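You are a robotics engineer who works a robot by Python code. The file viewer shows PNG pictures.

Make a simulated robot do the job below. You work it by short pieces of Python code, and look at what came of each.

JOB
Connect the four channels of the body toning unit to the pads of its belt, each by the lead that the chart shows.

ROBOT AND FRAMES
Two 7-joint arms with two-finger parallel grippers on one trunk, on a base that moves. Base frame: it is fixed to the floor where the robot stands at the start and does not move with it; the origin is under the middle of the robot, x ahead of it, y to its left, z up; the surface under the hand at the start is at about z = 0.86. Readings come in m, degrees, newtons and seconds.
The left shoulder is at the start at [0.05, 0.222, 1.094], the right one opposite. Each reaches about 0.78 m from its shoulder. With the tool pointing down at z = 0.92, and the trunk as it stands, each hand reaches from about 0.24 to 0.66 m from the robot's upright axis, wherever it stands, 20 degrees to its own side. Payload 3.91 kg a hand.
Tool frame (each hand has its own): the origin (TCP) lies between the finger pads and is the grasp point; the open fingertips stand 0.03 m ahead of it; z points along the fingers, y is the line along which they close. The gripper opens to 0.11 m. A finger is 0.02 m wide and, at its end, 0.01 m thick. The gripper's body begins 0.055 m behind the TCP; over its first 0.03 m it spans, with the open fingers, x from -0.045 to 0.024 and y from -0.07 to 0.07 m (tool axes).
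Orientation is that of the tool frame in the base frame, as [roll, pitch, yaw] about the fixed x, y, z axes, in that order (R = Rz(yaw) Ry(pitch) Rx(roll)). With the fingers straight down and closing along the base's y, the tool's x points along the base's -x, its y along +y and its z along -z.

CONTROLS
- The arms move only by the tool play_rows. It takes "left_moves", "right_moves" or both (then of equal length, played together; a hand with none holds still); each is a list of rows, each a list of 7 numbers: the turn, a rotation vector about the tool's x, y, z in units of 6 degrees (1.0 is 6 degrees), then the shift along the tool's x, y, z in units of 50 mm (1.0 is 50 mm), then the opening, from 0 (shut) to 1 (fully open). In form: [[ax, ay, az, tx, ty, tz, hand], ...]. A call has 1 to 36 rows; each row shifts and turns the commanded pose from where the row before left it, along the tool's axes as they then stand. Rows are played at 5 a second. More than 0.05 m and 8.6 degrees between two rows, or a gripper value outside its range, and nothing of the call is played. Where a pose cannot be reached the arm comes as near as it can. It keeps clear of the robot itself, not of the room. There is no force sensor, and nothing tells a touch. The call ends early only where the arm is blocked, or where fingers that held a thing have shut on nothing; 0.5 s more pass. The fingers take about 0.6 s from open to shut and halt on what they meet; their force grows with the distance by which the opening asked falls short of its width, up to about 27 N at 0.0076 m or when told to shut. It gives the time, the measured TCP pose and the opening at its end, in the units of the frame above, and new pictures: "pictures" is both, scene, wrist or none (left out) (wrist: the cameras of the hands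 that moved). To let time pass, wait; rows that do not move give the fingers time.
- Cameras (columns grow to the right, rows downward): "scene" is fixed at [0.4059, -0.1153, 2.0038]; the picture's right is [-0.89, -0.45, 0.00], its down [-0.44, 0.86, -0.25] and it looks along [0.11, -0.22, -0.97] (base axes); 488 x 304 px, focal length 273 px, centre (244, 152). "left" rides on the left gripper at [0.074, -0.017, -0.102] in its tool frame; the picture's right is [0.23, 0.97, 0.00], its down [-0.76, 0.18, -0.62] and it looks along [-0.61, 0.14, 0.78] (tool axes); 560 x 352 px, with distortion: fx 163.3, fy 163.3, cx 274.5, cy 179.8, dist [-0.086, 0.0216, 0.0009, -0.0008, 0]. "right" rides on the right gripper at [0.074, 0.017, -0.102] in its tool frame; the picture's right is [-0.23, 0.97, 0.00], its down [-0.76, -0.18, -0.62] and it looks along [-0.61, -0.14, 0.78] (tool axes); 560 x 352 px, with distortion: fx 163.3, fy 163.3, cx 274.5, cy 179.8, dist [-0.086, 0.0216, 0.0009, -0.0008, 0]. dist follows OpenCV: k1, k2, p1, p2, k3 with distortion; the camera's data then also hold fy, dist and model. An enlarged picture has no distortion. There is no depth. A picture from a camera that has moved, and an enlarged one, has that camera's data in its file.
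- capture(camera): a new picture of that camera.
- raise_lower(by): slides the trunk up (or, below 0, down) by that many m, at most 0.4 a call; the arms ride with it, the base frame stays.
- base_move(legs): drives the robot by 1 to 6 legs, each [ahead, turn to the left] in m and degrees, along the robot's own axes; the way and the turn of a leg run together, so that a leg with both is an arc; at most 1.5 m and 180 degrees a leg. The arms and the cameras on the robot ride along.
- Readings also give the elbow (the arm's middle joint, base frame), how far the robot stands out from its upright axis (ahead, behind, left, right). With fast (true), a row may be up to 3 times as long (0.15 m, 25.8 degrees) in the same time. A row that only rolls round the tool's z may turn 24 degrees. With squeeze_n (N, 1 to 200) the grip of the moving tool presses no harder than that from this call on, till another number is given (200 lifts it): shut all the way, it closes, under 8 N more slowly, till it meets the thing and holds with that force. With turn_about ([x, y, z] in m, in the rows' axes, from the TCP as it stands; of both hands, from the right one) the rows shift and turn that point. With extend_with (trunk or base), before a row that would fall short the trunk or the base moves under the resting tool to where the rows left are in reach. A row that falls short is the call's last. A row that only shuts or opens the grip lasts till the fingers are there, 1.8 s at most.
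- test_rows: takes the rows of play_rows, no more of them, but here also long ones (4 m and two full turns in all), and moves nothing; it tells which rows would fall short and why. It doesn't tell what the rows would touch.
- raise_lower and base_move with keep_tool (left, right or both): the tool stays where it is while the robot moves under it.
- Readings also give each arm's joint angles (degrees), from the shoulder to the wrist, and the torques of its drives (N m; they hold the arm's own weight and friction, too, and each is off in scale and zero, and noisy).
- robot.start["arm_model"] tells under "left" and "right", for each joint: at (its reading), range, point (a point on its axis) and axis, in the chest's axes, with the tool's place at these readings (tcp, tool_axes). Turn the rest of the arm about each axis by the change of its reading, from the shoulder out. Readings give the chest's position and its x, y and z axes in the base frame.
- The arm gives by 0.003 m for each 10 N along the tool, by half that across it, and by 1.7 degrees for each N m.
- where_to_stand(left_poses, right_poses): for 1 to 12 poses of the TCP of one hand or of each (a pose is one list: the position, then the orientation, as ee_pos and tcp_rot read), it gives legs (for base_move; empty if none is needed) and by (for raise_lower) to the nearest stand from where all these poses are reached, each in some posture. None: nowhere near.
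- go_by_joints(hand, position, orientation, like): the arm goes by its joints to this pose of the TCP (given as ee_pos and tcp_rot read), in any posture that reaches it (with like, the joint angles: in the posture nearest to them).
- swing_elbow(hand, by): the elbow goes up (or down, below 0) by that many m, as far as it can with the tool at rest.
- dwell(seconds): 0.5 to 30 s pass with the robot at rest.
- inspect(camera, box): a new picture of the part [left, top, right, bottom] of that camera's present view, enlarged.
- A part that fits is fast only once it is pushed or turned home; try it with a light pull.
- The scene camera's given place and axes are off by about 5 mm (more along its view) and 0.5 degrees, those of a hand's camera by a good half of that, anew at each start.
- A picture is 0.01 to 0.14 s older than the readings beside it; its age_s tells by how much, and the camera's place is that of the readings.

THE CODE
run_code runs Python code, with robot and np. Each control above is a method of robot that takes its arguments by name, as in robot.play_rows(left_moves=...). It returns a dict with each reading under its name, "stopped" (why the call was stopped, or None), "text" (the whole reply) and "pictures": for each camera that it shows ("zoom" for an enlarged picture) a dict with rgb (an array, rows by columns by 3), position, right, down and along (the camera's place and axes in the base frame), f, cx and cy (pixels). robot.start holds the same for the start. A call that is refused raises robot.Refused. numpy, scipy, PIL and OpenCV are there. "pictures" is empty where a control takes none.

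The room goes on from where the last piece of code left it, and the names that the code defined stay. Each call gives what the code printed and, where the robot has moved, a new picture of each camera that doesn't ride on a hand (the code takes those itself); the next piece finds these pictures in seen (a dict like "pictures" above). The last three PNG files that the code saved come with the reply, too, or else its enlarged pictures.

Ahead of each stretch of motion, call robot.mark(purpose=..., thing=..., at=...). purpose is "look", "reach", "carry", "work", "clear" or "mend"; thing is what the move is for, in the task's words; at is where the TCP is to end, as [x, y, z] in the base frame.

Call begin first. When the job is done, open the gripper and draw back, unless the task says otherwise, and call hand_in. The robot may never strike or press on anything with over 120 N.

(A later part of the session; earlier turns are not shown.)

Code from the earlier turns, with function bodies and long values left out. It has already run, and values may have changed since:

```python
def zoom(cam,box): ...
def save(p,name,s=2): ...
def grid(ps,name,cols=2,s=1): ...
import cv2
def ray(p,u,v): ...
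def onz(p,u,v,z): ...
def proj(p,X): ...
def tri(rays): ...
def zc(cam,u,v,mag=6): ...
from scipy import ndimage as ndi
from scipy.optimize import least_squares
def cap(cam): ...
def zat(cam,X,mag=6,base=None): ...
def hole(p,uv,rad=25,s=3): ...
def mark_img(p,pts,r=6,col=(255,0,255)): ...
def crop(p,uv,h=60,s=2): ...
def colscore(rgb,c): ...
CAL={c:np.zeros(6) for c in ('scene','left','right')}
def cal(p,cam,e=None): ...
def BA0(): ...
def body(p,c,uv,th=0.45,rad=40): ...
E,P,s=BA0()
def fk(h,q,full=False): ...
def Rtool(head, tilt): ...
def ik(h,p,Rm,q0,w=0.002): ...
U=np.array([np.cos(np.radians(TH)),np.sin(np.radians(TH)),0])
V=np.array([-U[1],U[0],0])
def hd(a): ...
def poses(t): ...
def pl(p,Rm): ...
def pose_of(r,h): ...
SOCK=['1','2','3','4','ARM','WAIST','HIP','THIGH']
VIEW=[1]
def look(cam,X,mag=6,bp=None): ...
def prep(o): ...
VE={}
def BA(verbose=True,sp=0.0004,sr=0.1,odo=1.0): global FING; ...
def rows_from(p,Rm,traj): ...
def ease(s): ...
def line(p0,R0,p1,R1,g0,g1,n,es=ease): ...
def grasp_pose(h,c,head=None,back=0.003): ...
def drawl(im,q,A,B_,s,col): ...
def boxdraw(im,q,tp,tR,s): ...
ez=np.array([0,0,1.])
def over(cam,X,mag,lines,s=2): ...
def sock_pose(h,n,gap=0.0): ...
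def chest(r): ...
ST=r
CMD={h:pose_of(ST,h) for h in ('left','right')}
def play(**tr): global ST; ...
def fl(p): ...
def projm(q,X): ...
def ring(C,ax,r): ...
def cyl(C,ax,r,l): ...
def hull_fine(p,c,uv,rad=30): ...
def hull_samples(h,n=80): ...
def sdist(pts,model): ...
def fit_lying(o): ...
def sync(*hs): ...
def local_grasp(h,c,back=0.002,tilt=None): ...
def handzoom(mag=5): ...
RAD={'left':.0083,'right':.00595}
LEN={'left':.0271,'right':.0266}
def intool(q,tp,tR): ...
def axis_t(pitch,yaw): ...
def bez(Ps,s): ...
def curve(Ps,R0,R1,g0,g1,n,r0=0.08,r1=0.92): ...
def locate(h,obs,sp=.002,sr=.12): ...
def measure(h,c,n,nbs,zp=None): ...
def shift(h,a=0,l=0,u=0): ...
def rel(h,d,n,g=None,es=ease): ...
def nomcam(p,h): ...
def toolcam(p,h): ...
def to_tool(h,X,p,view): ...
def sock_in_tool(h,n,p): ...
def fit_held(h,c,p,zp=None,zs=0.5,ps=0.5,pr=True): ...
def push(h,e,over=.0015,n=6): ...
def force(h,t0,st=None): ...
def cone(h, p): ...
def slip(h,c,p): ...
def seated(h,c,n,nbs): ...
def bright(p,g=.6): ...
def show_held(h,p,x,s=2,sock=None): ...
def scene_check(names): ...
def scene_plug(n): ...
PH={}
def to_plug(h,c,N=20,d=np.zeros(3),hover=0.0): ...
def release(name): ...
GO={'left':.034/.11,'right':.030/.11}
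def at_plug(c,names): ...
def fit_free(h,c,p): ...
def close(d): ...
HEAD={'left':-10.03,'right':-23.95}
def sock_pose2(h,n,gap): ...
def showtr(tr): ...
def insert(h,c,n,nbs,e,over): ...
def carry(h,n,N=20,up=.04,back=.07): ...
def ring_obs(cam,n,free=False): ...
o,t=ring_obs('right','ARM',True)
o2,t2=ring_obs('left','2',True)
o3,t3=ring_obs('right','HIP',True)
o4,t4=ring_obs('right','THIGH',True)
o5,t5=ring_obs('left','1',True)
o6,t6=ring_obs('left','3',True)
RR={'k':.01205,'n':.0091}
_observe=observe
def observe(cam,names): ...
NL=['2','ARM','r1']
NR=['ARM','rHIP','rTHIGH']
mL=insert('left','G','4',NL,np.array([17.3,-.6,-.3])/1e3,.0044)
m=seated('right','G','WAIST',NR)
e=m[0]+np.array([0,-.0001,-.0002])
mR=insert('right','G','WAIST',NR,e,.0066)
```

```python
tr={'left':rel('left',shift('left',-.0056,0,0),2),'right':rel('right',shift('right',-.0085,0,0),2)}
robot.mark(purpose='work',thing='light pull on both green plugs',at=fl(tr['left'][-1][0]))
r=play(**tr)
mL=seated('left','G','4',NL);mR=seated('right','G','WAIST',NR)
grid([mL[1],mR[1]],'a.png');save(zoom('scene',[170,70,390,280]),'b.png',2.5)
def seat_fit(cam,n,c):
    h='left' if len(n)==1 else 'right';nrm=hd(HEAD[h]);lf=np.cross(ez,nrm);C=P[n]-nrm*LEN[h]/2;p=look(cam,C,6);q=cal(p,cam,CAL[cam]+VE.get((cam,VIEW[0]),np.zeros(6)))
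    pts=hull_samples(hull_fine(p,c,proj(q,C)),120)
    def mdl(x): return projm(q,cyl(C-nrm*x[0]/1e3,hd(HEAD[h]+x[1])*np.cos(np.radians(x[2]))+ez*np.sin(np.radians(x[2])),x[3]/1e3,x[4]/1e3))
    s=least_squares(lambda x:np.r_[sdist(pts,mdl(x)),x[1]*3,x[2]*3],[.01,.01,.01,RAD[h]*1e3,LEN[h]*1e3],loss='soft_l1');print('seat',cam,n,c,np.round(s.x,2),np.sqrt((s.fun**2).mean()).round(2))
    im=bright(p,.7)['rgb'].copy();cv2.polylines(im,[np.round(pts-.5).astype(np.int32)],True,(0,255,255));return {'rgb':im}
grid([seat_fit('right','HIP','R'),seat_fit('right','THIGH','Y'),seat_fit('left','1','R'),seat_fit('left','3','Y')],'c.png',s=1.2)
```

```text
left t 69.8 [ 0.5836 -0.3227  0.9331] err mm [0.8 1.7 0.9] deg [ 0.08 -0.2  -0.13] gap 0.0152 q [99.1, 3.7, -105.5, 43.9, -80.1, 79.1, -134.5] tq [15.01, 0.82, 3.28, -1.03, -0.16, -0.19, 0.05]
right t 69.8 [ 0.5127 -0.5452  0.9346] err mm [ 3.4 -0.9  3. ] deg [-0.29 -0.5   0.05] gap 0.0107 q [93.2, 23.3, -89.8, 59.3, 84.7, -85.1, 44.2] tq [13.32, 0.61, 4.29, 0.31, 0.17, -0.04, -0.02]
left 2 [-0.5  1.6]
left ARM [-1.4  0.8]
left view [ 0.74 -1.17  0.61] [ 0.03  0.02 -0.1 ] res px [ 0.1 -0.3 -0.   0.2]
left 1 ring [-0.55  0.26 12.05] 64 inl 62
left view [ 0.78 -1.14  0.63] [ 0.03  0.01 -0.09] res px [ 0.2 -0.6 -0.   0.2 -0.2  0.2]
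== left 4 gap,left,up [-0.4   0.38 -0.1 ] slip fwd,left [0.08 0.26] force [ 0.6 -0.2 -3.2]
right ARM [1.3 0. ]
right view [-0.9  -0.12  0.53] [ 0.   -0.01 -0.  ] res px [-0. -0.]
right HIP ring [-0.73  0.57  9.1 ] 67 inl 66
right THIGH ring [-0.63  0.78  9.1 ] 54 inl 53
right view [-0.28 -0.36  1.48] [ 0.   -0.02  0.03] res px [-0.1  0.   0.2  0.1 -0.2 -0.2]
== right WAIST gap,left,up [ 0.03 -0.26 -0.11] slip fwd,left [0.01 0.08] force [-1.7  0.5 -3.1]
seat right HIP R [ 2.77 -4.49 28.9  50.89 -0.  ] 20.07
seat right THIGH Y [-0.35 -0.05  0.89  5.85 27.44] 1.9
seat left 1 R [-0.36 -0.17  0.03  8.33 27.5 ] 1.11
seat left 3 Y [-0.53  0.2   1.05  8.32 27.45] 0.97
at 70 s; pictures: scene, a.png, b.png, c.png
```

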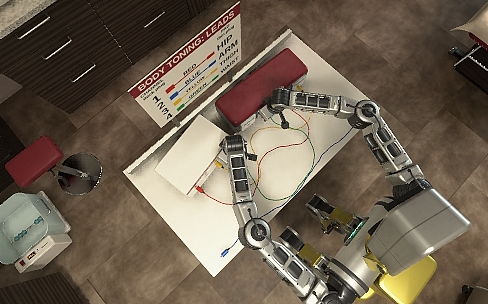

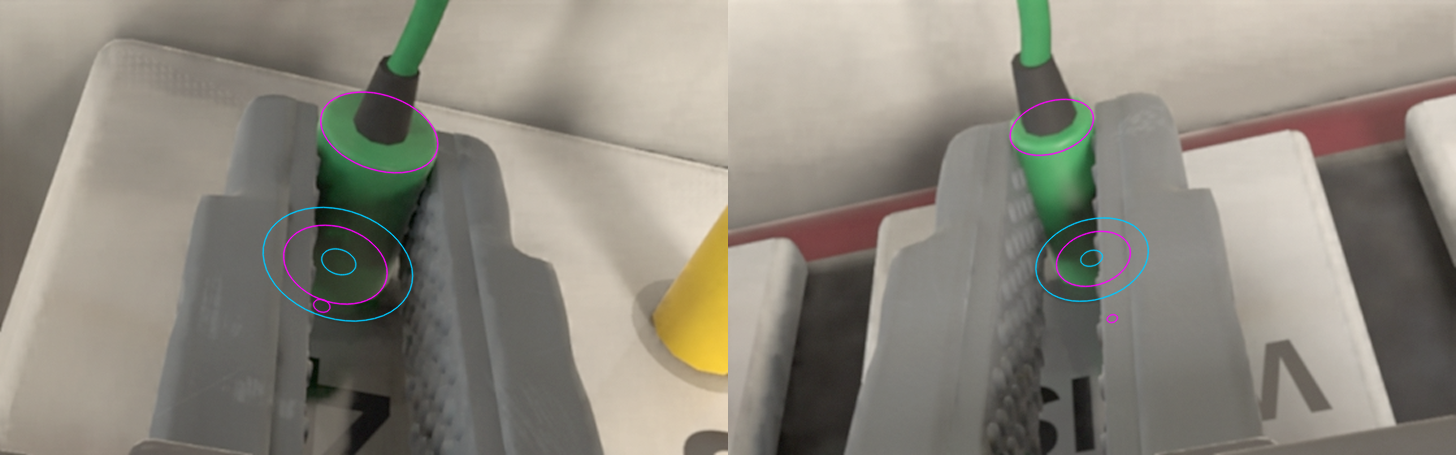

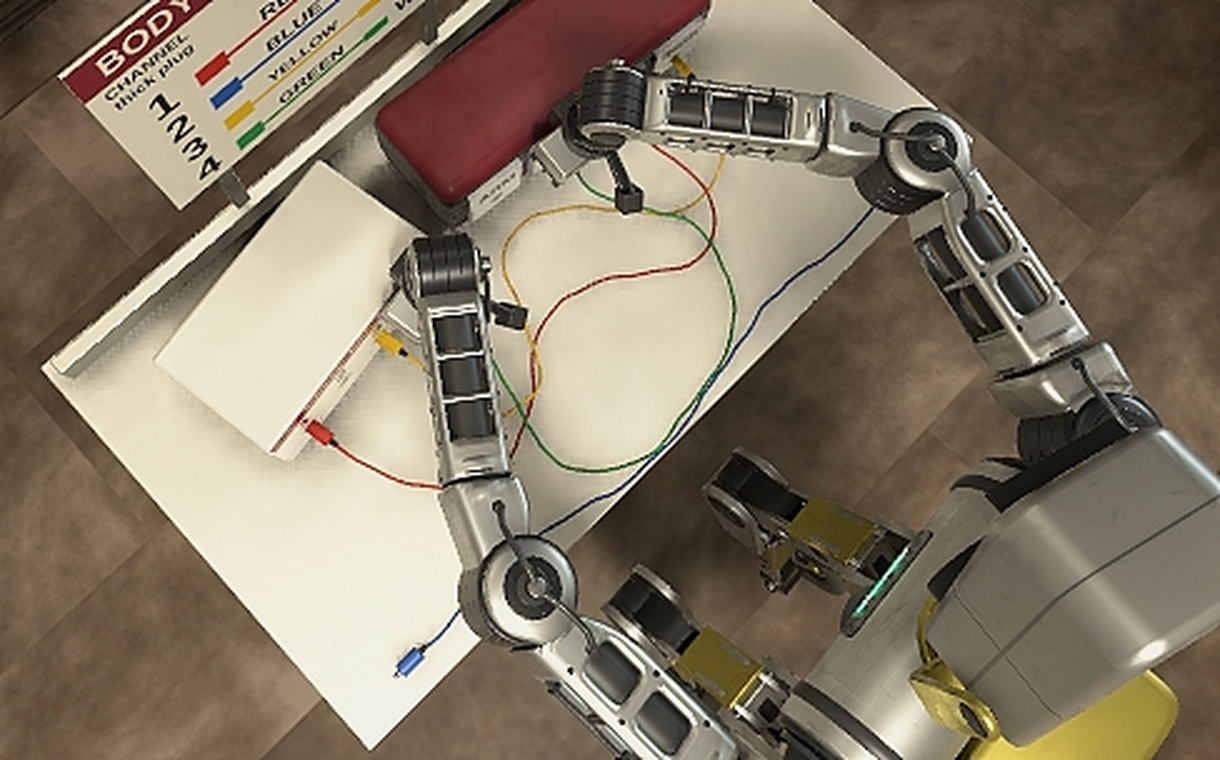

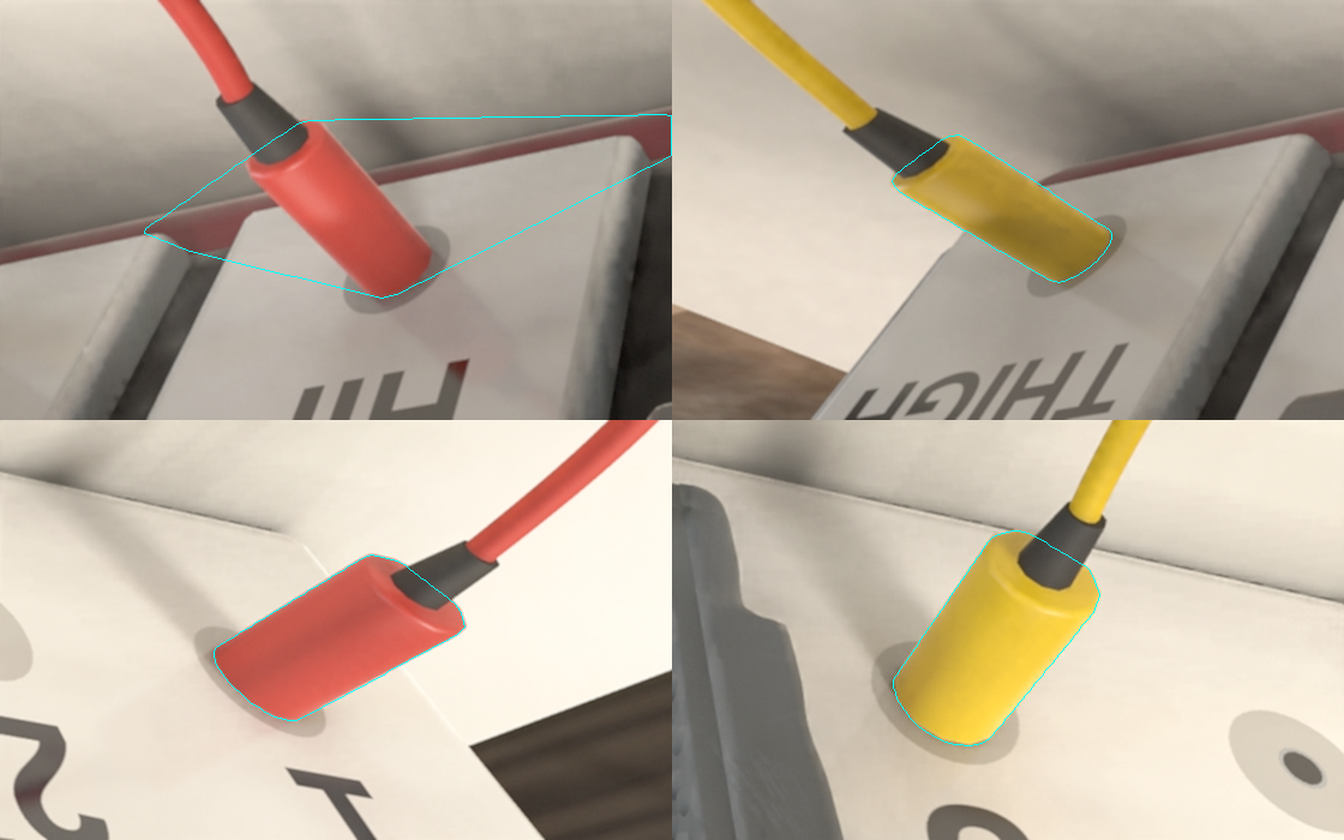

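```python
def seat_fit(cam,n,c):
    h='left' if len(n)==1 else 'right';nrm=hd(HEAD[h]);C=P[n]-nrm*LEN[h]/2;p=look(cam,C,6);q=cal(p,cam,CAL[cam]+VE.get((cam,VIEW[0]),np.zeros(6)))
    def mdl(x): return projm(q,cyl(C-nrm*x[0]/1e3,hd(HEAD[h]+x[1])*np.cos(np.radians(x[2]))+ez*np.sin(np.radians(x[2])),x[3]/1e3,x[4]/1e3))
    m=np.zeros(p['rgb'].shape[:2],np.uint8);cv2.fillConvexPoly(m,cv2.convexHull(mdl([0,0,0,RAD[h]*1e3+.45,LEN[h]*1e3+8]).astype(np.int32)),1)
    pp=dict(p);pp['rgb']=np.where(m[...,None]>0,p['rgb'],p['rgb'].mean(2,keepdims=True)).astype(np.uint8)
    pts=hull_samples(hull_fine(pp,c,proj(q,C)),120)
    s=least_squares(lambda x:np.r_[sdist(pts,mdl(x)),x[1]*3,x[2]*3],[.01,.01,.01,RAD[h]*1e3,LEN[h]*1e3],loss='soft_l1');print('seat',cam,n,c,np.round(s.x,2),np.sqrt((s.fun**2).mean()).round(2))
    im=bright(p,.7)['rgb'].copy();cv2.polylines(im,[np.round(pts-.5).astype(np.int32)],True,(0,255,255));return {'rgb':im}
grid([seat_fit('right','HIP','R'),seat_fit('right','THIGH','Y')],'c.png',s=1.2)
r=play(left=rel('left',shift('left',-.0012,0,0),1))
mL=seated('left','G','4',NL)
dB=scene_plug('Bk')
save(zc('scene',285,205,3.5),'a.png',2)
```

```text
seat right HIP R [-0.11 -0.14  0.06  6.16 26.67] 1.11
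seat right THIGH Y [-0.34 -0.03  0.81  5.86 27.5 ] 1.86
left t 70.2 [ 0.5835 -0.3227  0.933 ] err mm [1.9 1.5 0.8] deg [ 0.08 -0.4  -0.13] gap 0.0152 q [99.2, 3.9, -105.5, 44.5, -80.3, 78.8, -134.1] tq [15.18, 0.63, 3.46, -0.5, 0.27, 0.52, 0.03]
left 2 [-0.7  1.2]
left ARM [-0.7  0.6]
left view [ 0.62 -0.87  0.06] [ 0.02  0.02 -0.09] res px [ 0.1 -0.3 -0.   0.2]
left 1 ring [-0.6   0.32 12.05] 64 inl 63
left view [ 0.67 -0.84  0.08] [ 0.02  0.   -0.08] res px [ 0.2 -0.4 -0.   0.2 -0.2  0.1]
== left 4 gap,left,up [-0.41  0.34 -0.09] slip fwd,left [0.11 0.24] force [-3.5  0.8 -1.6]
Bk moved mm/deg [0.  0.1 0. ] [ 8.2 27.8  0.1]
at 70 s; pictures: scene, c.png, a.png
```

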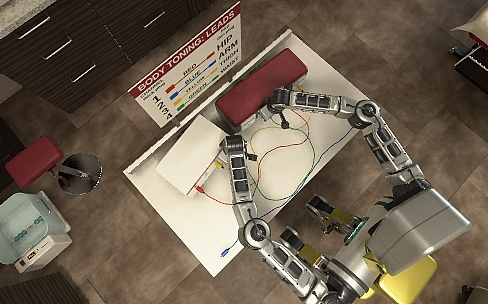

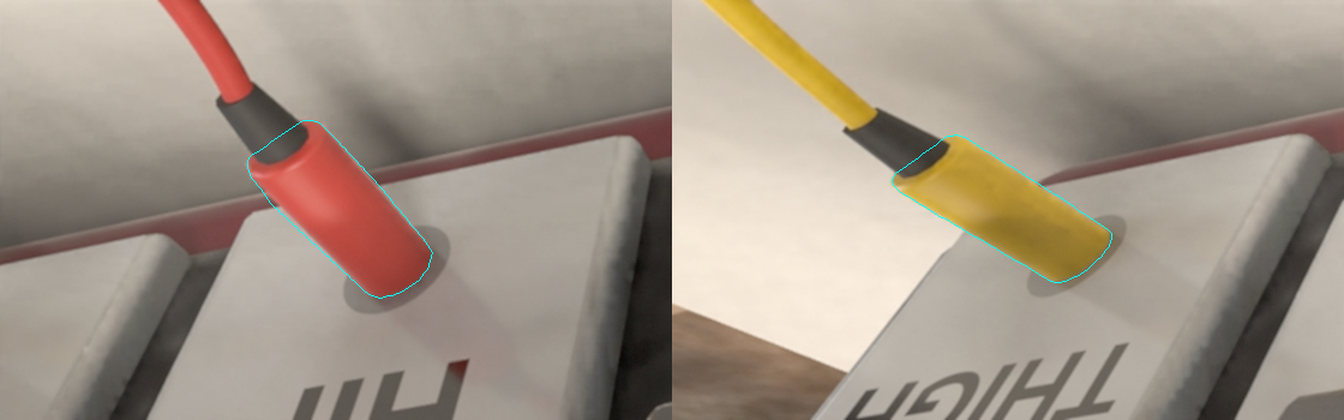

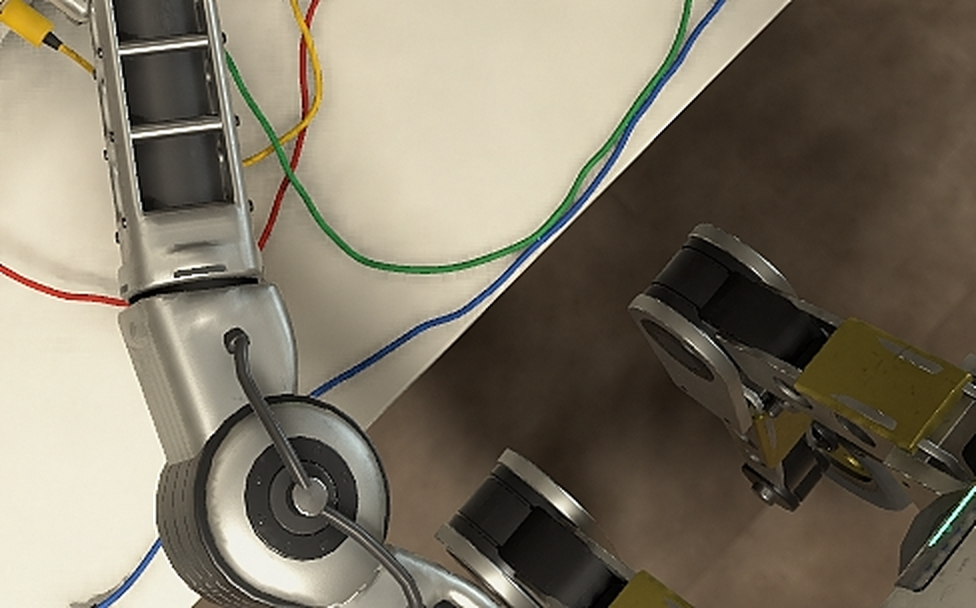

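```python
r=release('green')
assert ST['left_finger_gap']>.028 and ST['right_finger_gap']>.024
rz=handzoom();grid([bright(rz['left']),bright(rz['right'])],'a.png',s=1.3)
def to_plug(h,c,N=20,hover=0.0):
    n=c+('k' if h=='left' else 'n');p1,R1=grasp_pose(h,c,PH[n]-(0 if h=='left' else 180),back=.002);p0,R0=CMD[h]
    return curve([p0,p0+ez*.05-hd(HEAD[h])*.008,p0+ez*.07-hd(HEAD[h])*.03,p1+ez*.11,p1+ez*.065,p1+ez*hover],R0,R1,GO[h],GO[h],N,.12,.9)
tr={h:to_plug(h,'B',22,hover=.02) for h in ('left','right')}
assert showtr(tr)
robot.mark(purpose='reach',thing='blue lead, both plugs',at=fl(tr['left'][-1][0]-ez*.02))
r=play(**tr)
hz=handzoom();grid([hz['left'],hz['right'],cap('left'),cap('right')],'b.png',s=1.3)
IT=at_plug('B',{'left':['Bk'],'right':['Bn']})
```

```text
left t 70.8 [ 0.5824 -0.3233  0.9328] err mm [-0.2  1.1  0.6] deg [-0.19 -0.1   0.07] gap 0.0344 q [99.0, 3.6, -105.6, 44.0, -80.3, 79.2, -134.3] tq [16.33, 0.23, 3.89, -1.86, -0.1, -0.01, -0.07]
right t 70.8 [ 0.5115 -0.5458  0.9324] err mm [ 1.3 -1.1  0.8] deg [-0.17  0.3   0.15] gap 0.0297 q [93.0, 22.8, -89.7, 58.3, 85.0, -85.4, 43.7] tq [15.8, 0.38, 5.08, -0.55, -0.11, 0.04, -0.09]
[[0.655, -0.111, 0.943], [0.648, -0.108, 0.958], [0.629, -0.093, 0.973], [0.593, -0.06, 0.983], [0.542, -0.006, 0.988], [0.486, 0.055, 0.984], [0.438, 0.109, 0.973], [0.407, 0.144, 0.957], [0.394, 0.159, 0.938], [0.391, 0.163, 0.923], [0.391, 0.163, 0.912]]
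5.843339187773299 41.95791576299832
[[0.661, -0.343, 0.943], [0.653, -0.347, 0.957], [0.634, -0.365, 0.972], [0.597, -0.407, 0.983], [0.544, -0.472, 0.987], [0.485, -0.547, 0.984], [0.436, -0.612, 0.973], [0.404, -0.654, 0.956], [0.39, -0.672, 0.938], [0.387, -0.677, 0.922], [0.387, -0.677, 0.912]]
6.239832105879209 47.677403836520924
every row is in reach
left t 75.6 [0.4208 0.0234 0.912 ] err mm [-2.   0.3 -0.1] deg [-0.02  0.   -0.11] gap 0.0344 q [120.0, 73.3, -122.7, 120.2, -92.2, 89.2, -48.8] tq [7.82, -3.67, 5.25, -0.35, -0.2, 0.05, -0.03]
right t 75.6 [ 0.1413 -0.768   0.9104] err mm [ 3.2 -0.4 -1.4] deg [-0.2   0.2  -0.02] gap 0.0297 q [94.3, 96.9, -93.0, 113.8, 80.8, -94.5, 109.9] tq [4.45, -0.56, 5.73, -0.02, -0.21, -0.12, -0.11]
left Bk [ 1.7 -0.8]
Bk [423.47  29.14  70.54   8.35  27.53   0.69]
left view [-1.3   0.01  0.01] [-0.   -0.05 -0.01] res px [-0.2  0. ]
== left plug in tool [ 0.6148 -2.2073 46.4624]
right Bn [-0.5 -1. ]
Bn [ 135.79 -773.5    70.27    5.79   26.43    0.89]
right view [0.22 0.18 0.04] [-0.01  0.01  0.  ] res px [0. 0.]
== right plug in tool [ 1.0575 -2.3647 44.7912]
at 76 s; pictures: scene, a.png, b.png, c.png
```

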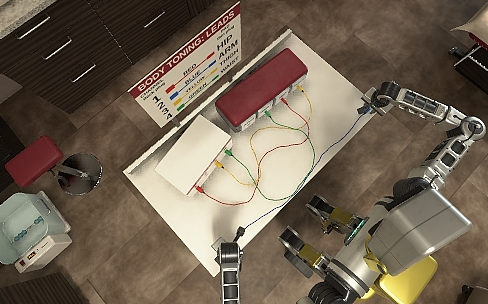

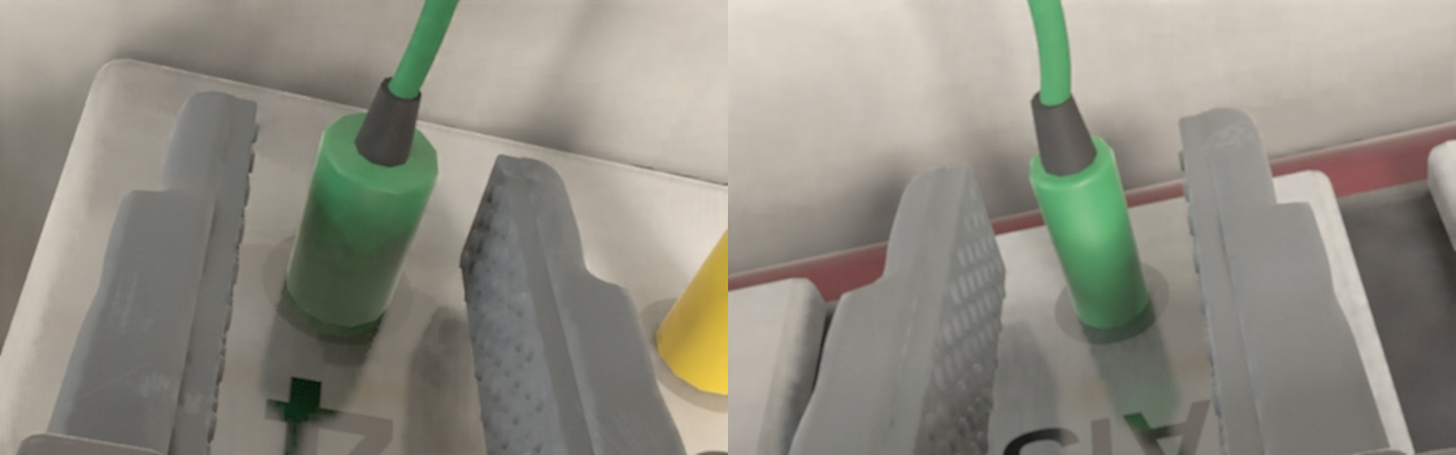

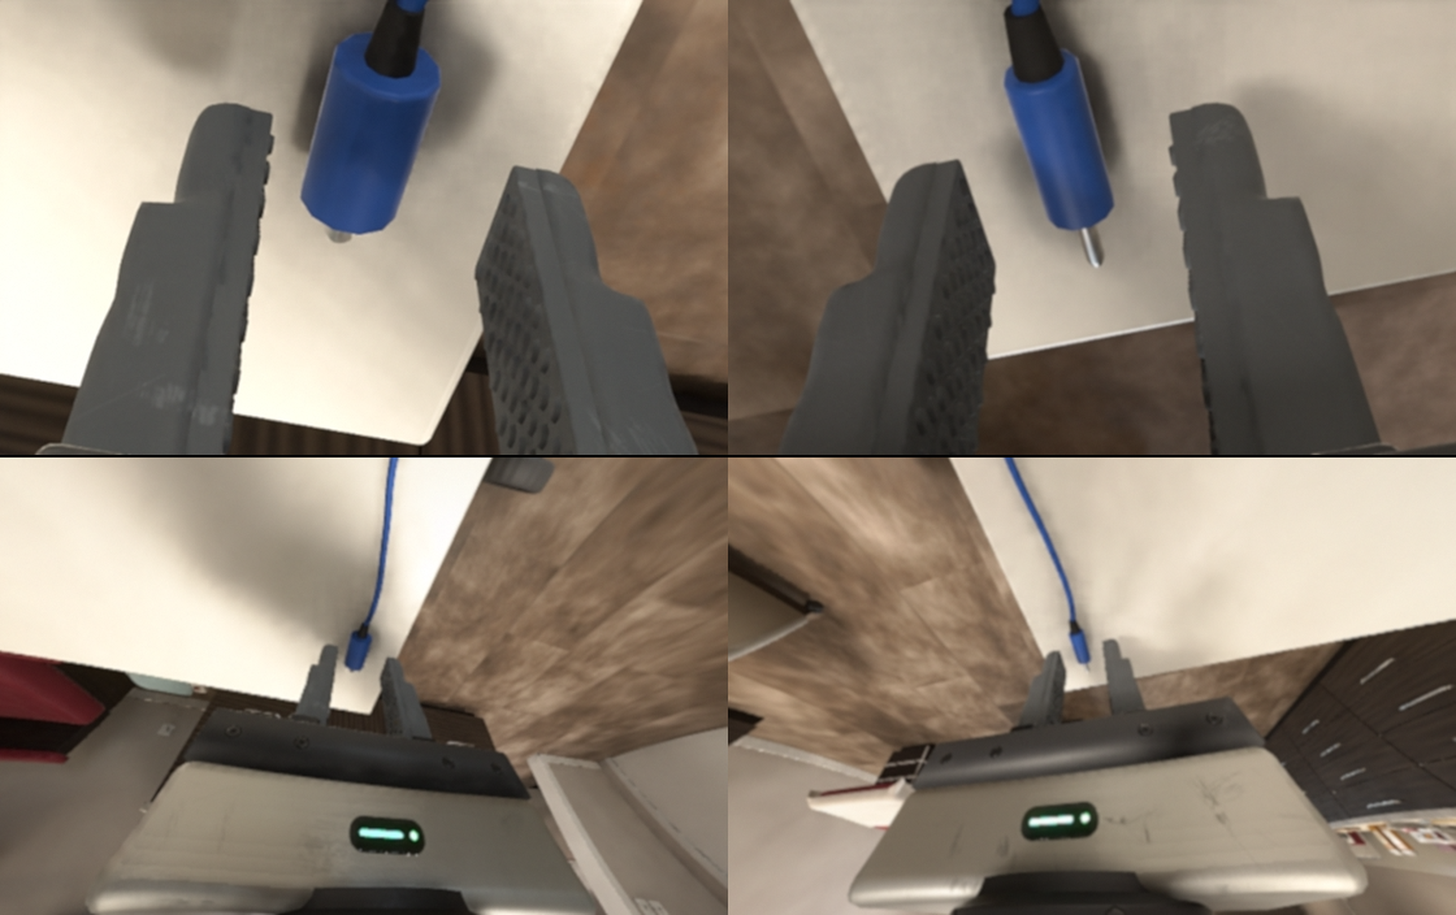

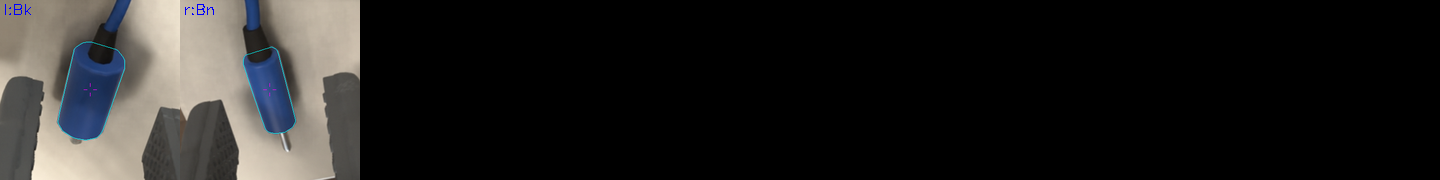

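```python
d={'left':[2.6,-1.6,21.0],'right':[3.4,-1.8,18.6]}
r=play(**{h:rel(h,CMD[h][1]@np.array(d[h])/1e3,3,g=GO[h]-.003/.11) for h in d})
hz=handzoom();grid([hz['left'],hz['right']],'b.png',s=1.3)
IT=at_plug('B',{'left':['Bk'],'right':['Bn']})
for h in hz: fit_free(h,'B',hz[h])
save(zoom('scene',[170,70,390,280]),'a.png',2.5)
```

```text
left t 76.8 [0.4226 0.0254 0.8923] err mm [-2.1  1.9  1.3] deg [-0.02  0.   -0.11] gap 0.0312 q [117.0, 72.9, -123.7, 119.5, -94.6, 86.1, -48.5] tq [7.88, -2.88, 5.37, 0.1, -0.19, 0.15, -0.03]
right t 76.8 [ 0.1371 -0.7676  0.8929] err mm [ 0.6 -0.8  0.1] deg [-0.22  0.1  -0.12] gap 0.0265 q [92.3, 97.3, -94.6, 114.0, 79.5, -91.1, 110.3] tq [4.31, 0.65, 5.38, -0.26, -0.2, -0.05, -0.06]
left Bk [ 0.3 -1.4]
Bk [424.94  28.38  70.56   8.27  27.47   0.91]
left view [0.04 0.42 0.04] [-0.02  0.    0.  ] res px [0.  0.1]
== left plug in tool [-1.0998  0.1308 25.2413]
right Bn [-1.4 -1.1]
Bn [ 135.08 -772.97   70.38    5.9    26.51    1.06]
right view [1.01 0.19 0.03] [-0.01  0.04  0.01] res px [0.2 0. ]
== right plug in tool [-2.0502 -0.6161 28.7577]
left free [-1.    0.15 25.22  0.14] 0.87
right free [-2.6  -0.75 29.74 -0.26] 0.93
at 77 s; pictures: scene, b.png, c.png, a.png
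```

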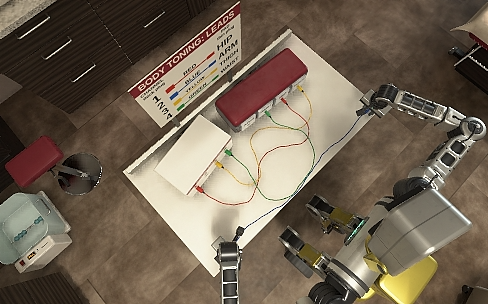

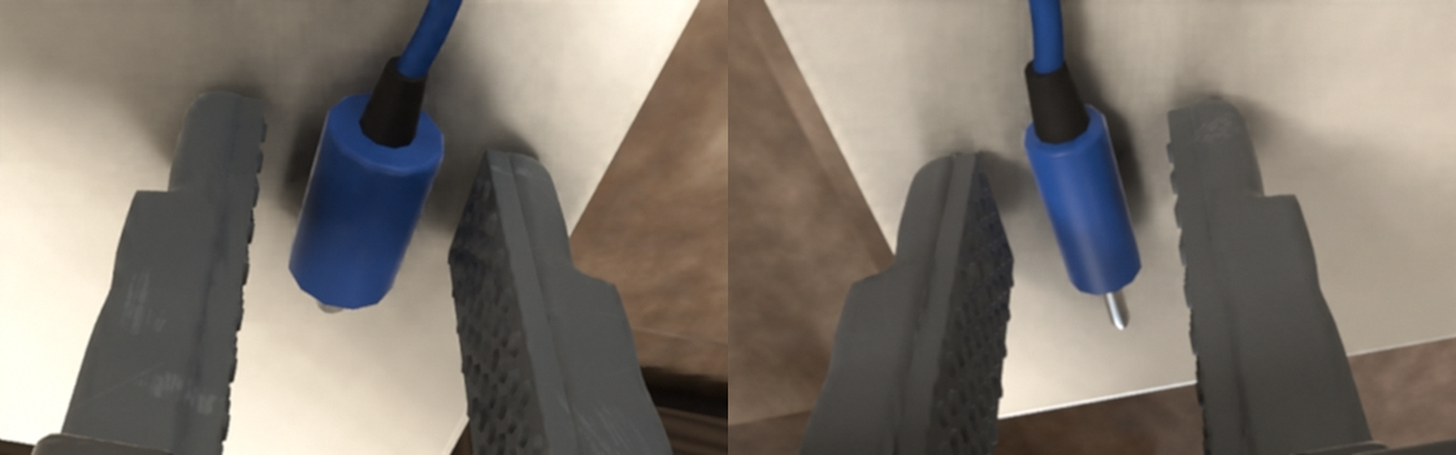

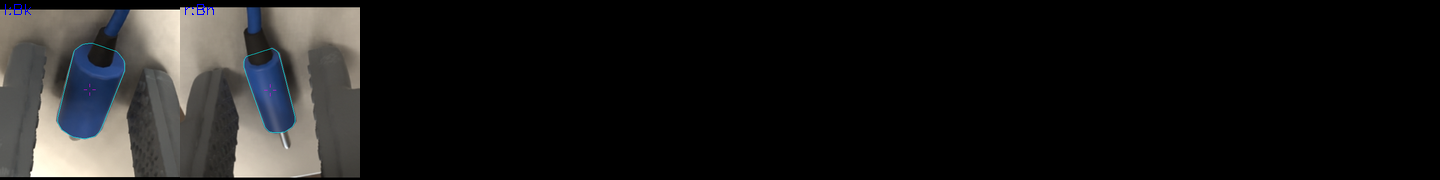

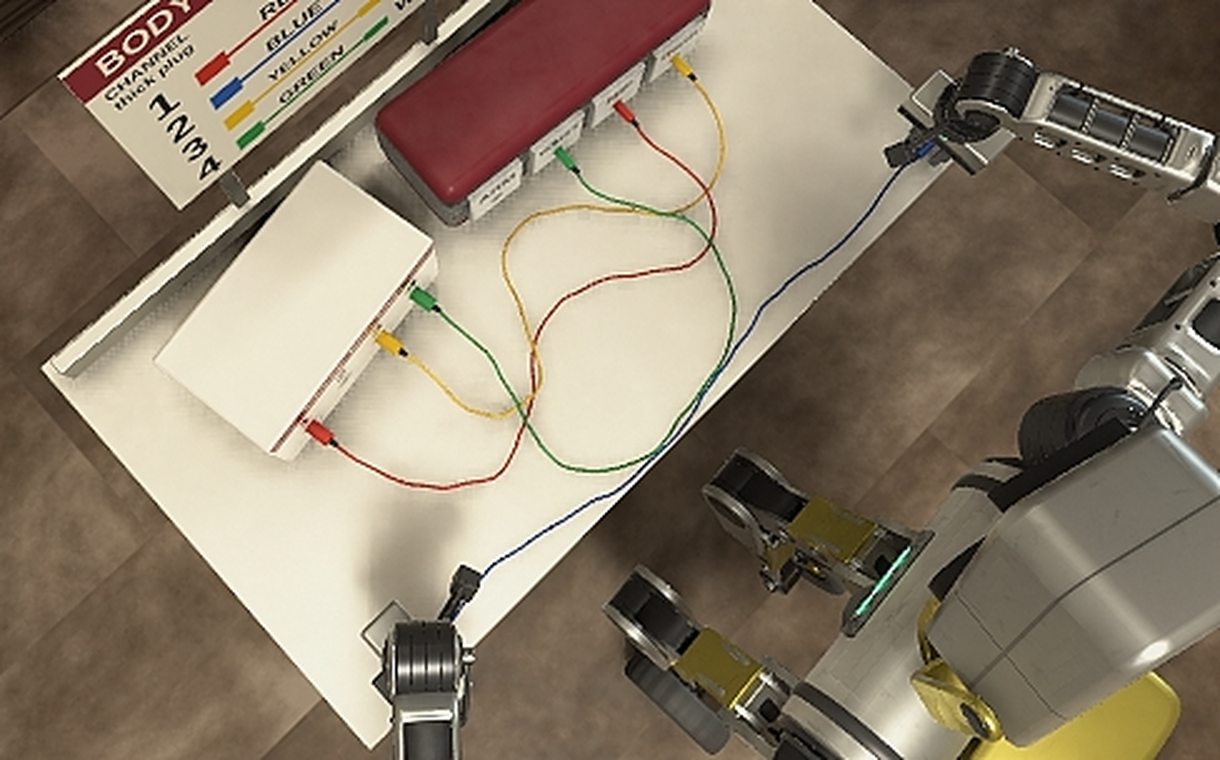

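```python
r=close({'left':[.6,0,0],'right':[.3,-.4,2.2]})
hz=handzoom();grid([hz['left'],hz['right']],'b.png',s=1.3)
for h in hz: fit_held(h,'B',hz[h],zs=10,ps=.1)
ZP={'left':25.3,'right':26.9};REF={h:(hz[h],fit_held(h,'B',hz[h],zp=ZP[h],zs=.2)) for h in hz}
def carry_hi(h,n,N=28):
    p0,R0=CMD[h];p1,R1=sock_pose2(h,n,.005);a=hd(HEAD[h]);s=-1 if h=='left' else 1
    return curve([p0,p0+ez*.11+V*s*.004,p0+ez*.21+U*.08+V*s*.004,p0+ez*.15+U*.25-V*s*.02,p1-a*.08+ez*.075,p1-a*.035+ez*.015,p1],R0,R1,0,0,N,.3,.88)
tr={'left':carry_hi('left','2'),'right':carry_hi('right','ARM')}
showtr({h:t+[(t[-1][0]+shift(h,.028),t[-1][1],0)] for h,t in tr.items()})
print(np.round([np.linalg.norm(a_[0]-b_[0]) for a_,b_ in zip(tr['left'],tr['right'])],3),np.linalg.norm(CMD['left'][0]-CMD['right'][0]))
```

```text
left t 77.5 [0.423  0.0239 0.8916] err mm [-1.5  0.9  0.8] deg [-0.02  0.   -0.11] gap 0.0153 q [116.9, 72.7, -123.7, 119.4, -94.5, 86.0, -48.4] tq [7.79, -3.86, 5.31, -0.41, -0.2, 0.15, -0.03]
right t 77.5 [ 0.1368 -0.7685  0.8922] err mm [ 0.7 -1.7  1.6] deg [-0.24  0.2   0.37] gap 0.0105 q [92.1, 97.4, -94.8, 114.0, 79.4, -90.8, 110.7] tq [4.01, 0.63, 4.95, -0.35, -0.12, 0.11, -0.06]
left held [-1.57 -0.   25.53 10.   -0.07] rms px 0.98 76
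right held [-2.15 -0.14 27.83 10.    0.53] rms px 1.58 58
left held [-1.46 -0.06 25.31 10.01 -0.14] rms px 0.98 76
right held [-1.71  0.07 26.92 10.07  0.78] rms px 1.58 58
[[0.394, 0.163, 0.913], [0.401, 0.162, 0.945], [0.418, 0.161, 0.979], [0.446, 0.159, 1.01], [0.482, 0.151, 1.03], [0.517, 0.136, 1.037], [0.546, 0.112, 1.031], [0.566, 0.081, 1.015], [0.577, 0.051, 0.995], [0.585, 0.027, 0.975], [0.594, 0.013, 0.957], [0.605, 0.008, 0.944], [0.615, 0.008, 0.936], [0.622, 0.01, 0.932]]
6.177804600244117 27.99999999999998
[[0.386, -0.676, 0.913], [0.393, -0.675, 0.945], [0.411, -0.673, 0.979], [0.44, -0.665, 1.01], [0.477, -0.643, 1.03], [0.517, -0.6, 1.037], [0.552, -0.534, 1.031], [0.578, -0.453, 1.016], [0.597, -0.372, 0.996], [0.611, -0.309, 0.976], [0.623, -0.27, 0.959], [0.635, -0.254, 0.946], [0.646, -0.251, 0.938], [0.653, -0.251, 0.934]]
6.596992276113472 44.08070705562257
every row is in reach
[0.84  0.839 0.838 0.838 0.836 0.834 0.83  0.823 0.812 0.795 0.769 0.736 0.695 0.646 0.591 0.534 0.477 0.424 0.376 0.337 0.306 0.285 0.271 0.264 0.261 0.261
 0.261 0.262] 0.8407978754171421
at 78 s; pictures: scene, b.png
```

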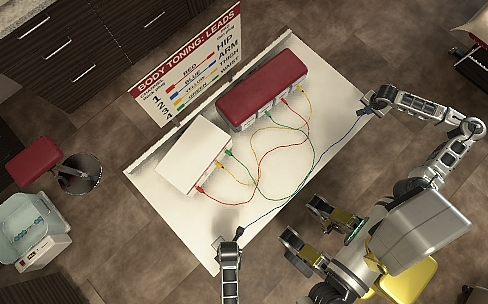

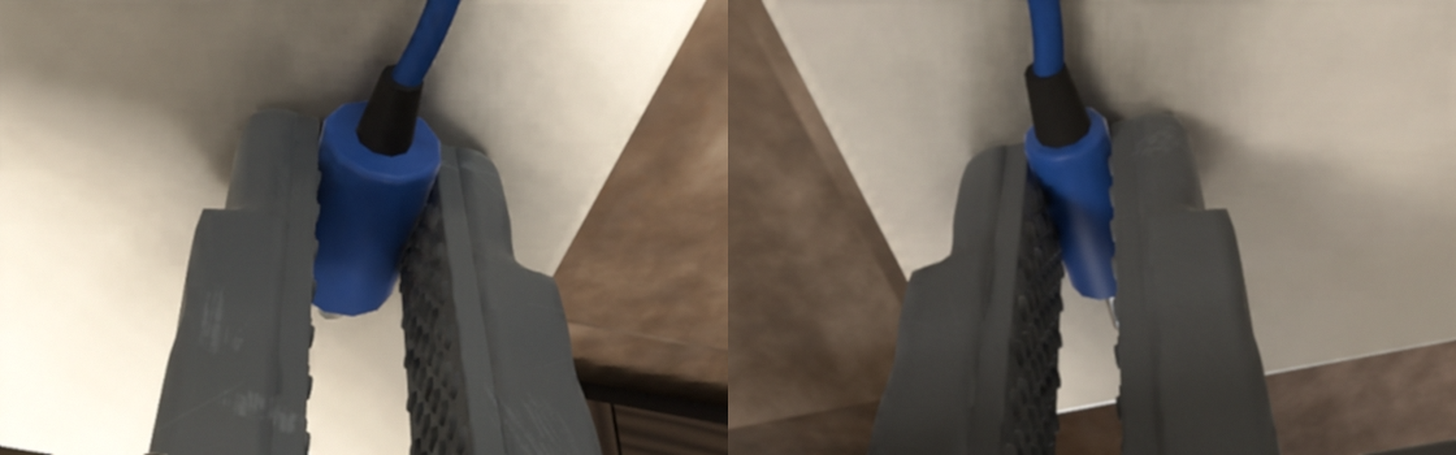

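```python
ZP={'left':25.3,'right':27.6};REF={h:(hz[h],fit_held(h,'B',hz[h],zp=ZP[h],zs=.2)) for h in hz}
tr={'left':carry_hi('left','2'),'right':carry_hi('right','ARM')}
robot.mark(purpose='carry',thing='blue lead to channel 2 and ARM pad',at=fl(tr['left'][-1][0]))
r=play(**tr)
T0={h:np.array(ST[h+'_joint torques']) for h in tr}
grid([cap('left'),cap('right')],'c.png',s=1.3);save(zoom('scene',[170,70,390,280]),'b.png',2.5)
NL=['r1','r3','r4'];NR=['rWAIST','rHIP','rTHIGH']
def seated2(h,c,n,nbs):
    o,_=observe(h,nbs);locate(h,o);return _seated(h,c,n,nbs)
_seated=seated;seated=seated2
mL=seated('left','B','2',NL);mR=seated('right','B','ARM',NR)
grid([mL[1],mR[1]],'a.png')
```

```text
left held [-1.46 -0.06 25.31 10.01 -0.14] rms px 0.98 76
right held [-2.04 -0.09 27.61 10.01  0.58] rms px 1.58 58
left t 83.4 [ 0.5864 -0.198   0.9328] err mm [-2.9  1.   0.3] deg [ 0.14 -0.   -0.32] gap 0.0153 q [102.5, 27.9, -106.7, 69.2, -82.9, 77.0, -133.5] tq [15.2, -0.03, 5.37, -1.02, -0.24, -0.22, -0.02]
right t 83.4 [ 0.533  -0.4552  0.9366] err mm [ 1.4 -0.7  2.2] deg [ 0.03 -0.3   0.15] gap 0.0105 q [92.5, 10.0, -87.8, 52.8, 82.5, -86.9, 50.8] tq [15.78, 0.42, 4.61, -0.23, -0.26, 0.22, -0.03]
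left 1 ring [-1.26  1.1  12.05] 58 inl 37
left 3 ring [ 0.82  1.2  12.05] 62 inl 41
left 4 ring [ 2.01  1.41 12.05] 65 inl 38
left view [ 0.28 -0.63 -1.85] [ 0.   -0.01  0.05] res px [ 0.   0.1  0.   0.3 -0.1 -0.4]
left 1 ring [-0.34  0.54 12.05] 58 inl 58
left 3 ring [ 0.2   0.52 12.05] 62 inl 62
left 4 ring [ 0.56  0.63 12.05] 66 inl 66
left view [ 0.29 -0.76 -1.93] [ 0.   -0.01  0.04] res px [ 0.   0.1  0.1  0.2 -0.1 -0.3]
== left 2 gap,left,up [18.4  -0.08  0.24] slip fwd,left [0.15 0.19] force [0. 0. 0.]
right WAIST ring [1.07 1.27 9.1 ] 66 inl 66
right HIP ring [1.38 1.3  9.1 ] 66 inl 65
right THIGH ring [1.9  1.64 9.1 ] 55 inl 49
right view [-0.77 -0.41  0.68] [0.02 0.02 0.05] res px [-0.   0.1 -0.1  0.3  0.1 -0.4]
right WAIST ring [0.38 0.39 9.1 ] 67 inl 67
right HIP ring [0.65 0.31 9.1 ] 66 inl 64
right THIGH ring [1.07 0.51 9.1 ] 55 inl 53
right view [-0.77 -0.42  0.69] [0.02 0.02 0.04] res px [-0.   0.1 -0.1  0.3  0.1 -0.4]
== right ARM gap,left,up [19.07 -1.4  -0.78] slip fwd,left [0.01 0.14] force [0. 0. 0.]
at 83 s; pictures: scene, c.png, b.png, a.png
```

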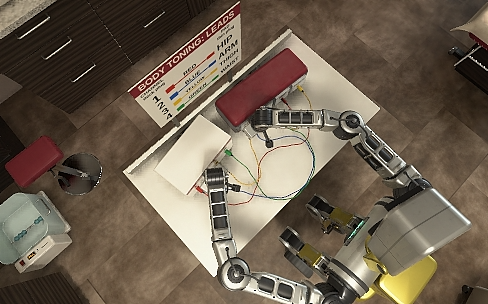

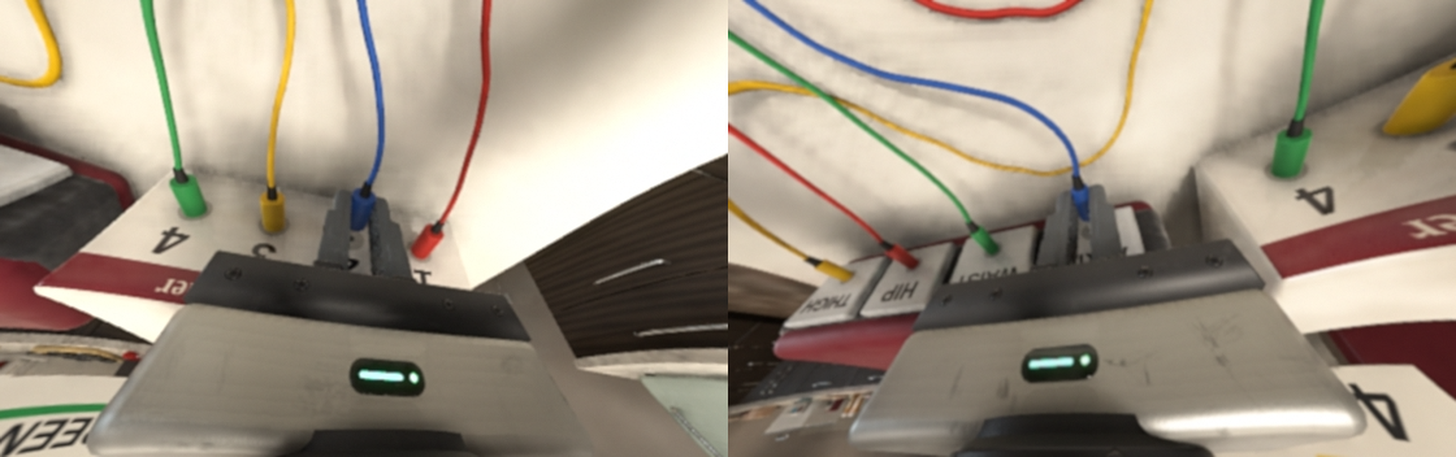

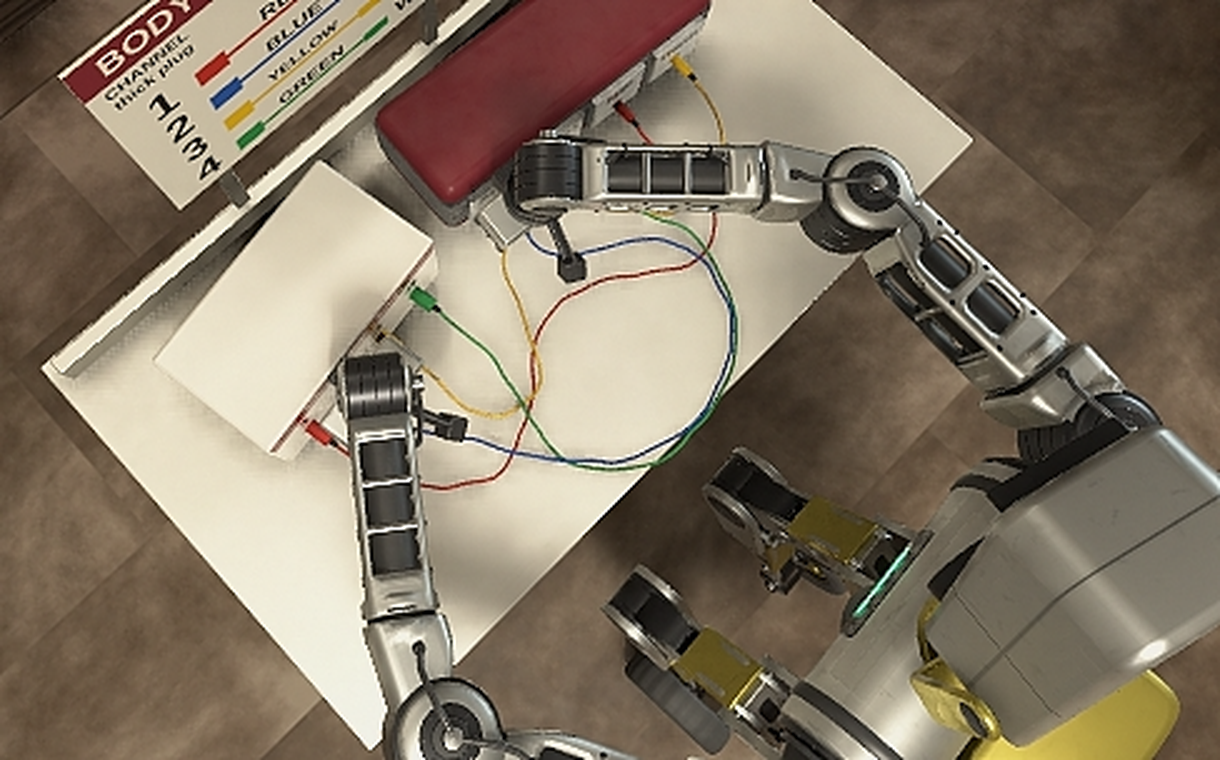

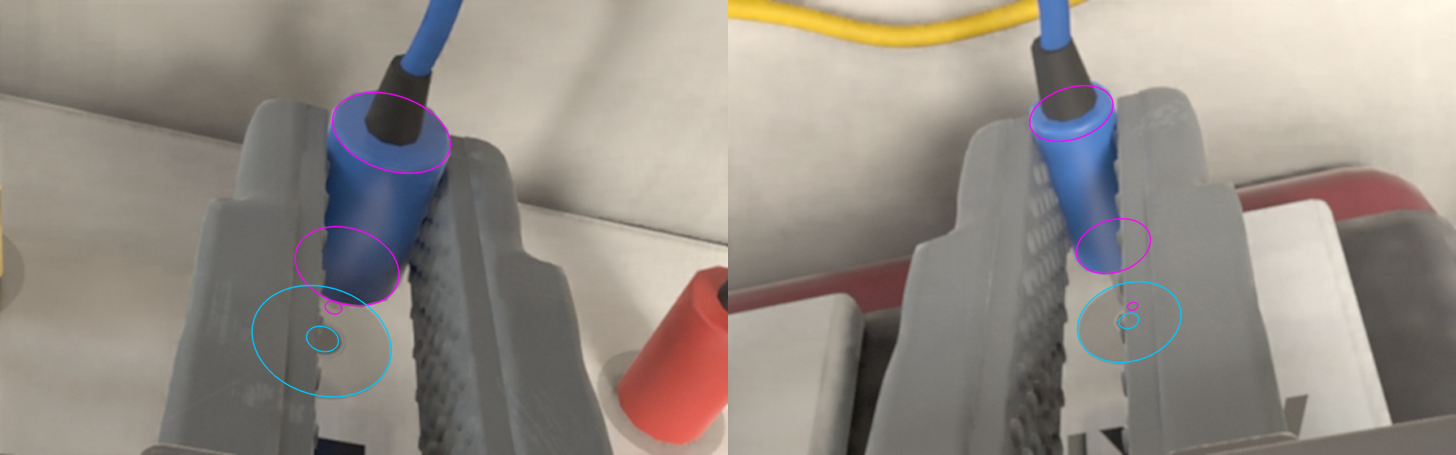

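```python
mL=insert('left','B','2',NL,np.array([18.4,-.35,.1])/1e3,.0046)
m=seated('right','B','ARM',NR);e=m[0]+np.array([0,0,-.0002])
mR=insert('right','B','ARM',NR,e,.0066)
grid([mL[1],mR[1]],'a.png')
```

```text
left t 84.5 [ 0.5993 -0.2005  0.9328] err mm [-2.7  1.1  0.2] deg [0.23 0.2  0.17] gap 0.0153 q [101.5, 25.7, -106.2, 63.7, -82.1, 77.5, -137.3] tq [15.8, 0.65, 4.95, -2.2, -0.89, -0.67, -0.03]
left 1 ring [-0.31  0.4  12.05] 64 inl 64
left 3 ring [-0.14  0.33 12.05] 61 inl 61
left 4 ring [-0.01  0.24 12.05] 66 inl 65
left view [0.16 0.09 0.31] [ 0.   -0.01 -0.02] res px [-0.1 -0.1  0.2 -0.  -0.2  0.1]
left 1 ring [-0.28  0.43 12.05] 64 inl 64
left 3 ring [ 0.11  0.42 12.05] 61 inl 61
left 4 ring [ 0.37  0.37 12.05] 66 inl 66
left view [0.15 0.1  0.33] [ 0.   -0.01 -0.02] res px [-0.1 -0.1  0.2 -0.  -0.1  0.1]
== left 2 gap,left,up [5.87 0.17 0.17] slip fwd,left [0.18 0.2 ] force [ 3.8  0.9 -0.6]
left t 85.7 [ 0.6058 -0.2011  0.9336] err mm [-6.1  2.3  1. ] deg [0.23 0.9  0.17] gap 0.0152 q [100.8, 24.1, -105.8, 59.8, -81.5, 78.3, -139.6] tq [17.36, 1.21, 5.25, -3.7, -1.75, -1.85, -0.02]
left 1 ring [-1.66  0.92 12.05] 64 inl 64
left 3 ring [-0.56  1.1  12.05] 60 inl 56
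left 4 ring [ 0.15  1.18 12.05] 65 inl 52
left view [ 1.06 -0.19 -0.36] [ 0.   -0.01  0.04] res px [-0.1  0.1  0.3  0.  -0.1 -0.2]
left 1 ring [-0.34  0.46 12.05] 64 inl 64
left 3 ring [ 0.17  0.55 12.05] 61 inl 61
left 4 ring [ 0.54  0.54 12.05] 65 inl 65
left view [ 1.08 -0.22 -0.43] [ 0.   -0.01  0.04] res px [-0.1  0.2  0.3 -0.1 -0.2 -0.1]
== left 2 gap,left,up [-0.82  0.11  0.14] slip fwd,left [0.16 0.21] force [10.7  0.6 -0.3]
right WAIST ring [ 0.6  -0.47  9.1 ] 67 inl 67
right HIP ring [ 0.95 -0.26  9.1 ] 67 inl 65
right THIGH ring [ 1.32 -0.21  9.1 ] 60 inl 56
right view [-0.26  0.7  -0.27] [-0.   -0.01  0.04] res px [ 0.   0.3  0.  -0.2 -0.  -0.1]
right WAIST ring [0.35 0.31 9.1 ] 67 inl 66
right HIP ring [0.73 0.47 9.1 ] 67 inl 65
right THIGH ring [1.06 0.43 9.1 ] 59 inl 54
right view [-0.24  0.7  -0.29] [-0.   -0.01  0.03] res px [ 0.   0.3  0.  -0.2 -0.1 -0.1]
== right ARM gap,left,up [19.49 -0.77 -1.38] slip fwd,left [-0.01  0.11] force [-0.3  0.   0.4]
right t 86.7 [ 0.5394 -0.4584  0.9368] err mm [-0.8  0.8  4. ] deg [-0.21 -0.2  -0.05] gap 0.0105 q [92.2, 8.4, -87.6, 48.3, 82.4, -86.4, 47.8] tq [15.82, 2.2, 3.76, -0.93, -0.82, 0.14, 0.01]
right WAIST ring [-0.42  0.74  9.1 ] 68 inl 64
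right HIP ring [-0.75  0.5   9.1 ] 66 inl 60
right THIGH ring [-0.75  0.57  9.1 ] 53 inl 52
right view [ 0.43 -0.32  0.82] [ 0.    0.01 -0.02] res px [-0.2 -0.2  0.3  0.3 -0.1 -0. ]
right WAIST ring [0.41 0.47 9.1 ] 67 inl 67
right HIP ring [0.56 0.3  9.1 ] 66 inl 63
right THIGH ring [1.08 0.41 9.1 ] 53 inl 49
right view [ 0.47 -0.3   0.79] [ 0.    0.01 -0.02] res px [-0.1 -0.2  0.3  0.3 -0.1 -0. ]
== right ARM gap,left,up [10.27 -0.41  0.06] slip fwd,left [-0.02  0.14] force [ 1.9 -2.1 -0.9]
right t 88.0 [ 0.5498 -0.4631  0.9364] err mm [-5.3  2.7  3.6] deg [-0.01  0.5  -0.05] gap 0.0105 q [92.2, 4.3, -87.2, 39.3, 82.7, -86.8, 42.8] tq [18.39, 2.33, 3.51, -1.99, -2.0, 2.86, -0.13]
right WAIST ring [0.35 1.33 9.1 ] 68 inl 68
right HIP ring [0.88 1.53 9.1 ] 65 inl 56
right THIGH ring [1.39 1.54 9.1 ] 48 inl 47
right view [ 0.09 -0.6   0.48] [0.01 0.   0.03] res px [-0.   0.2  0.1 -0.2 -0.  -0. ]
right WAIST ring [0.44 0.44 9.1 ] 68 inl 67
right HIP ring [0.86 0.58 9.1 ] 64 inl 59
right THIGH ring [1.22 0.49 9.1 ] 50 inl 49
right view [ 0.1  -0.61  0.48] [0.01 0.   0.03] res px [-0.   0.2  0.1 -0.3 -0.   0. ]
== right ARM gap,left,up [-0.55 -0.3   0.08] slip fwd,left [-0.    0.12] force [14.9  2.3 -1.7]
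at 88 s; pictures: scene, a.png
```

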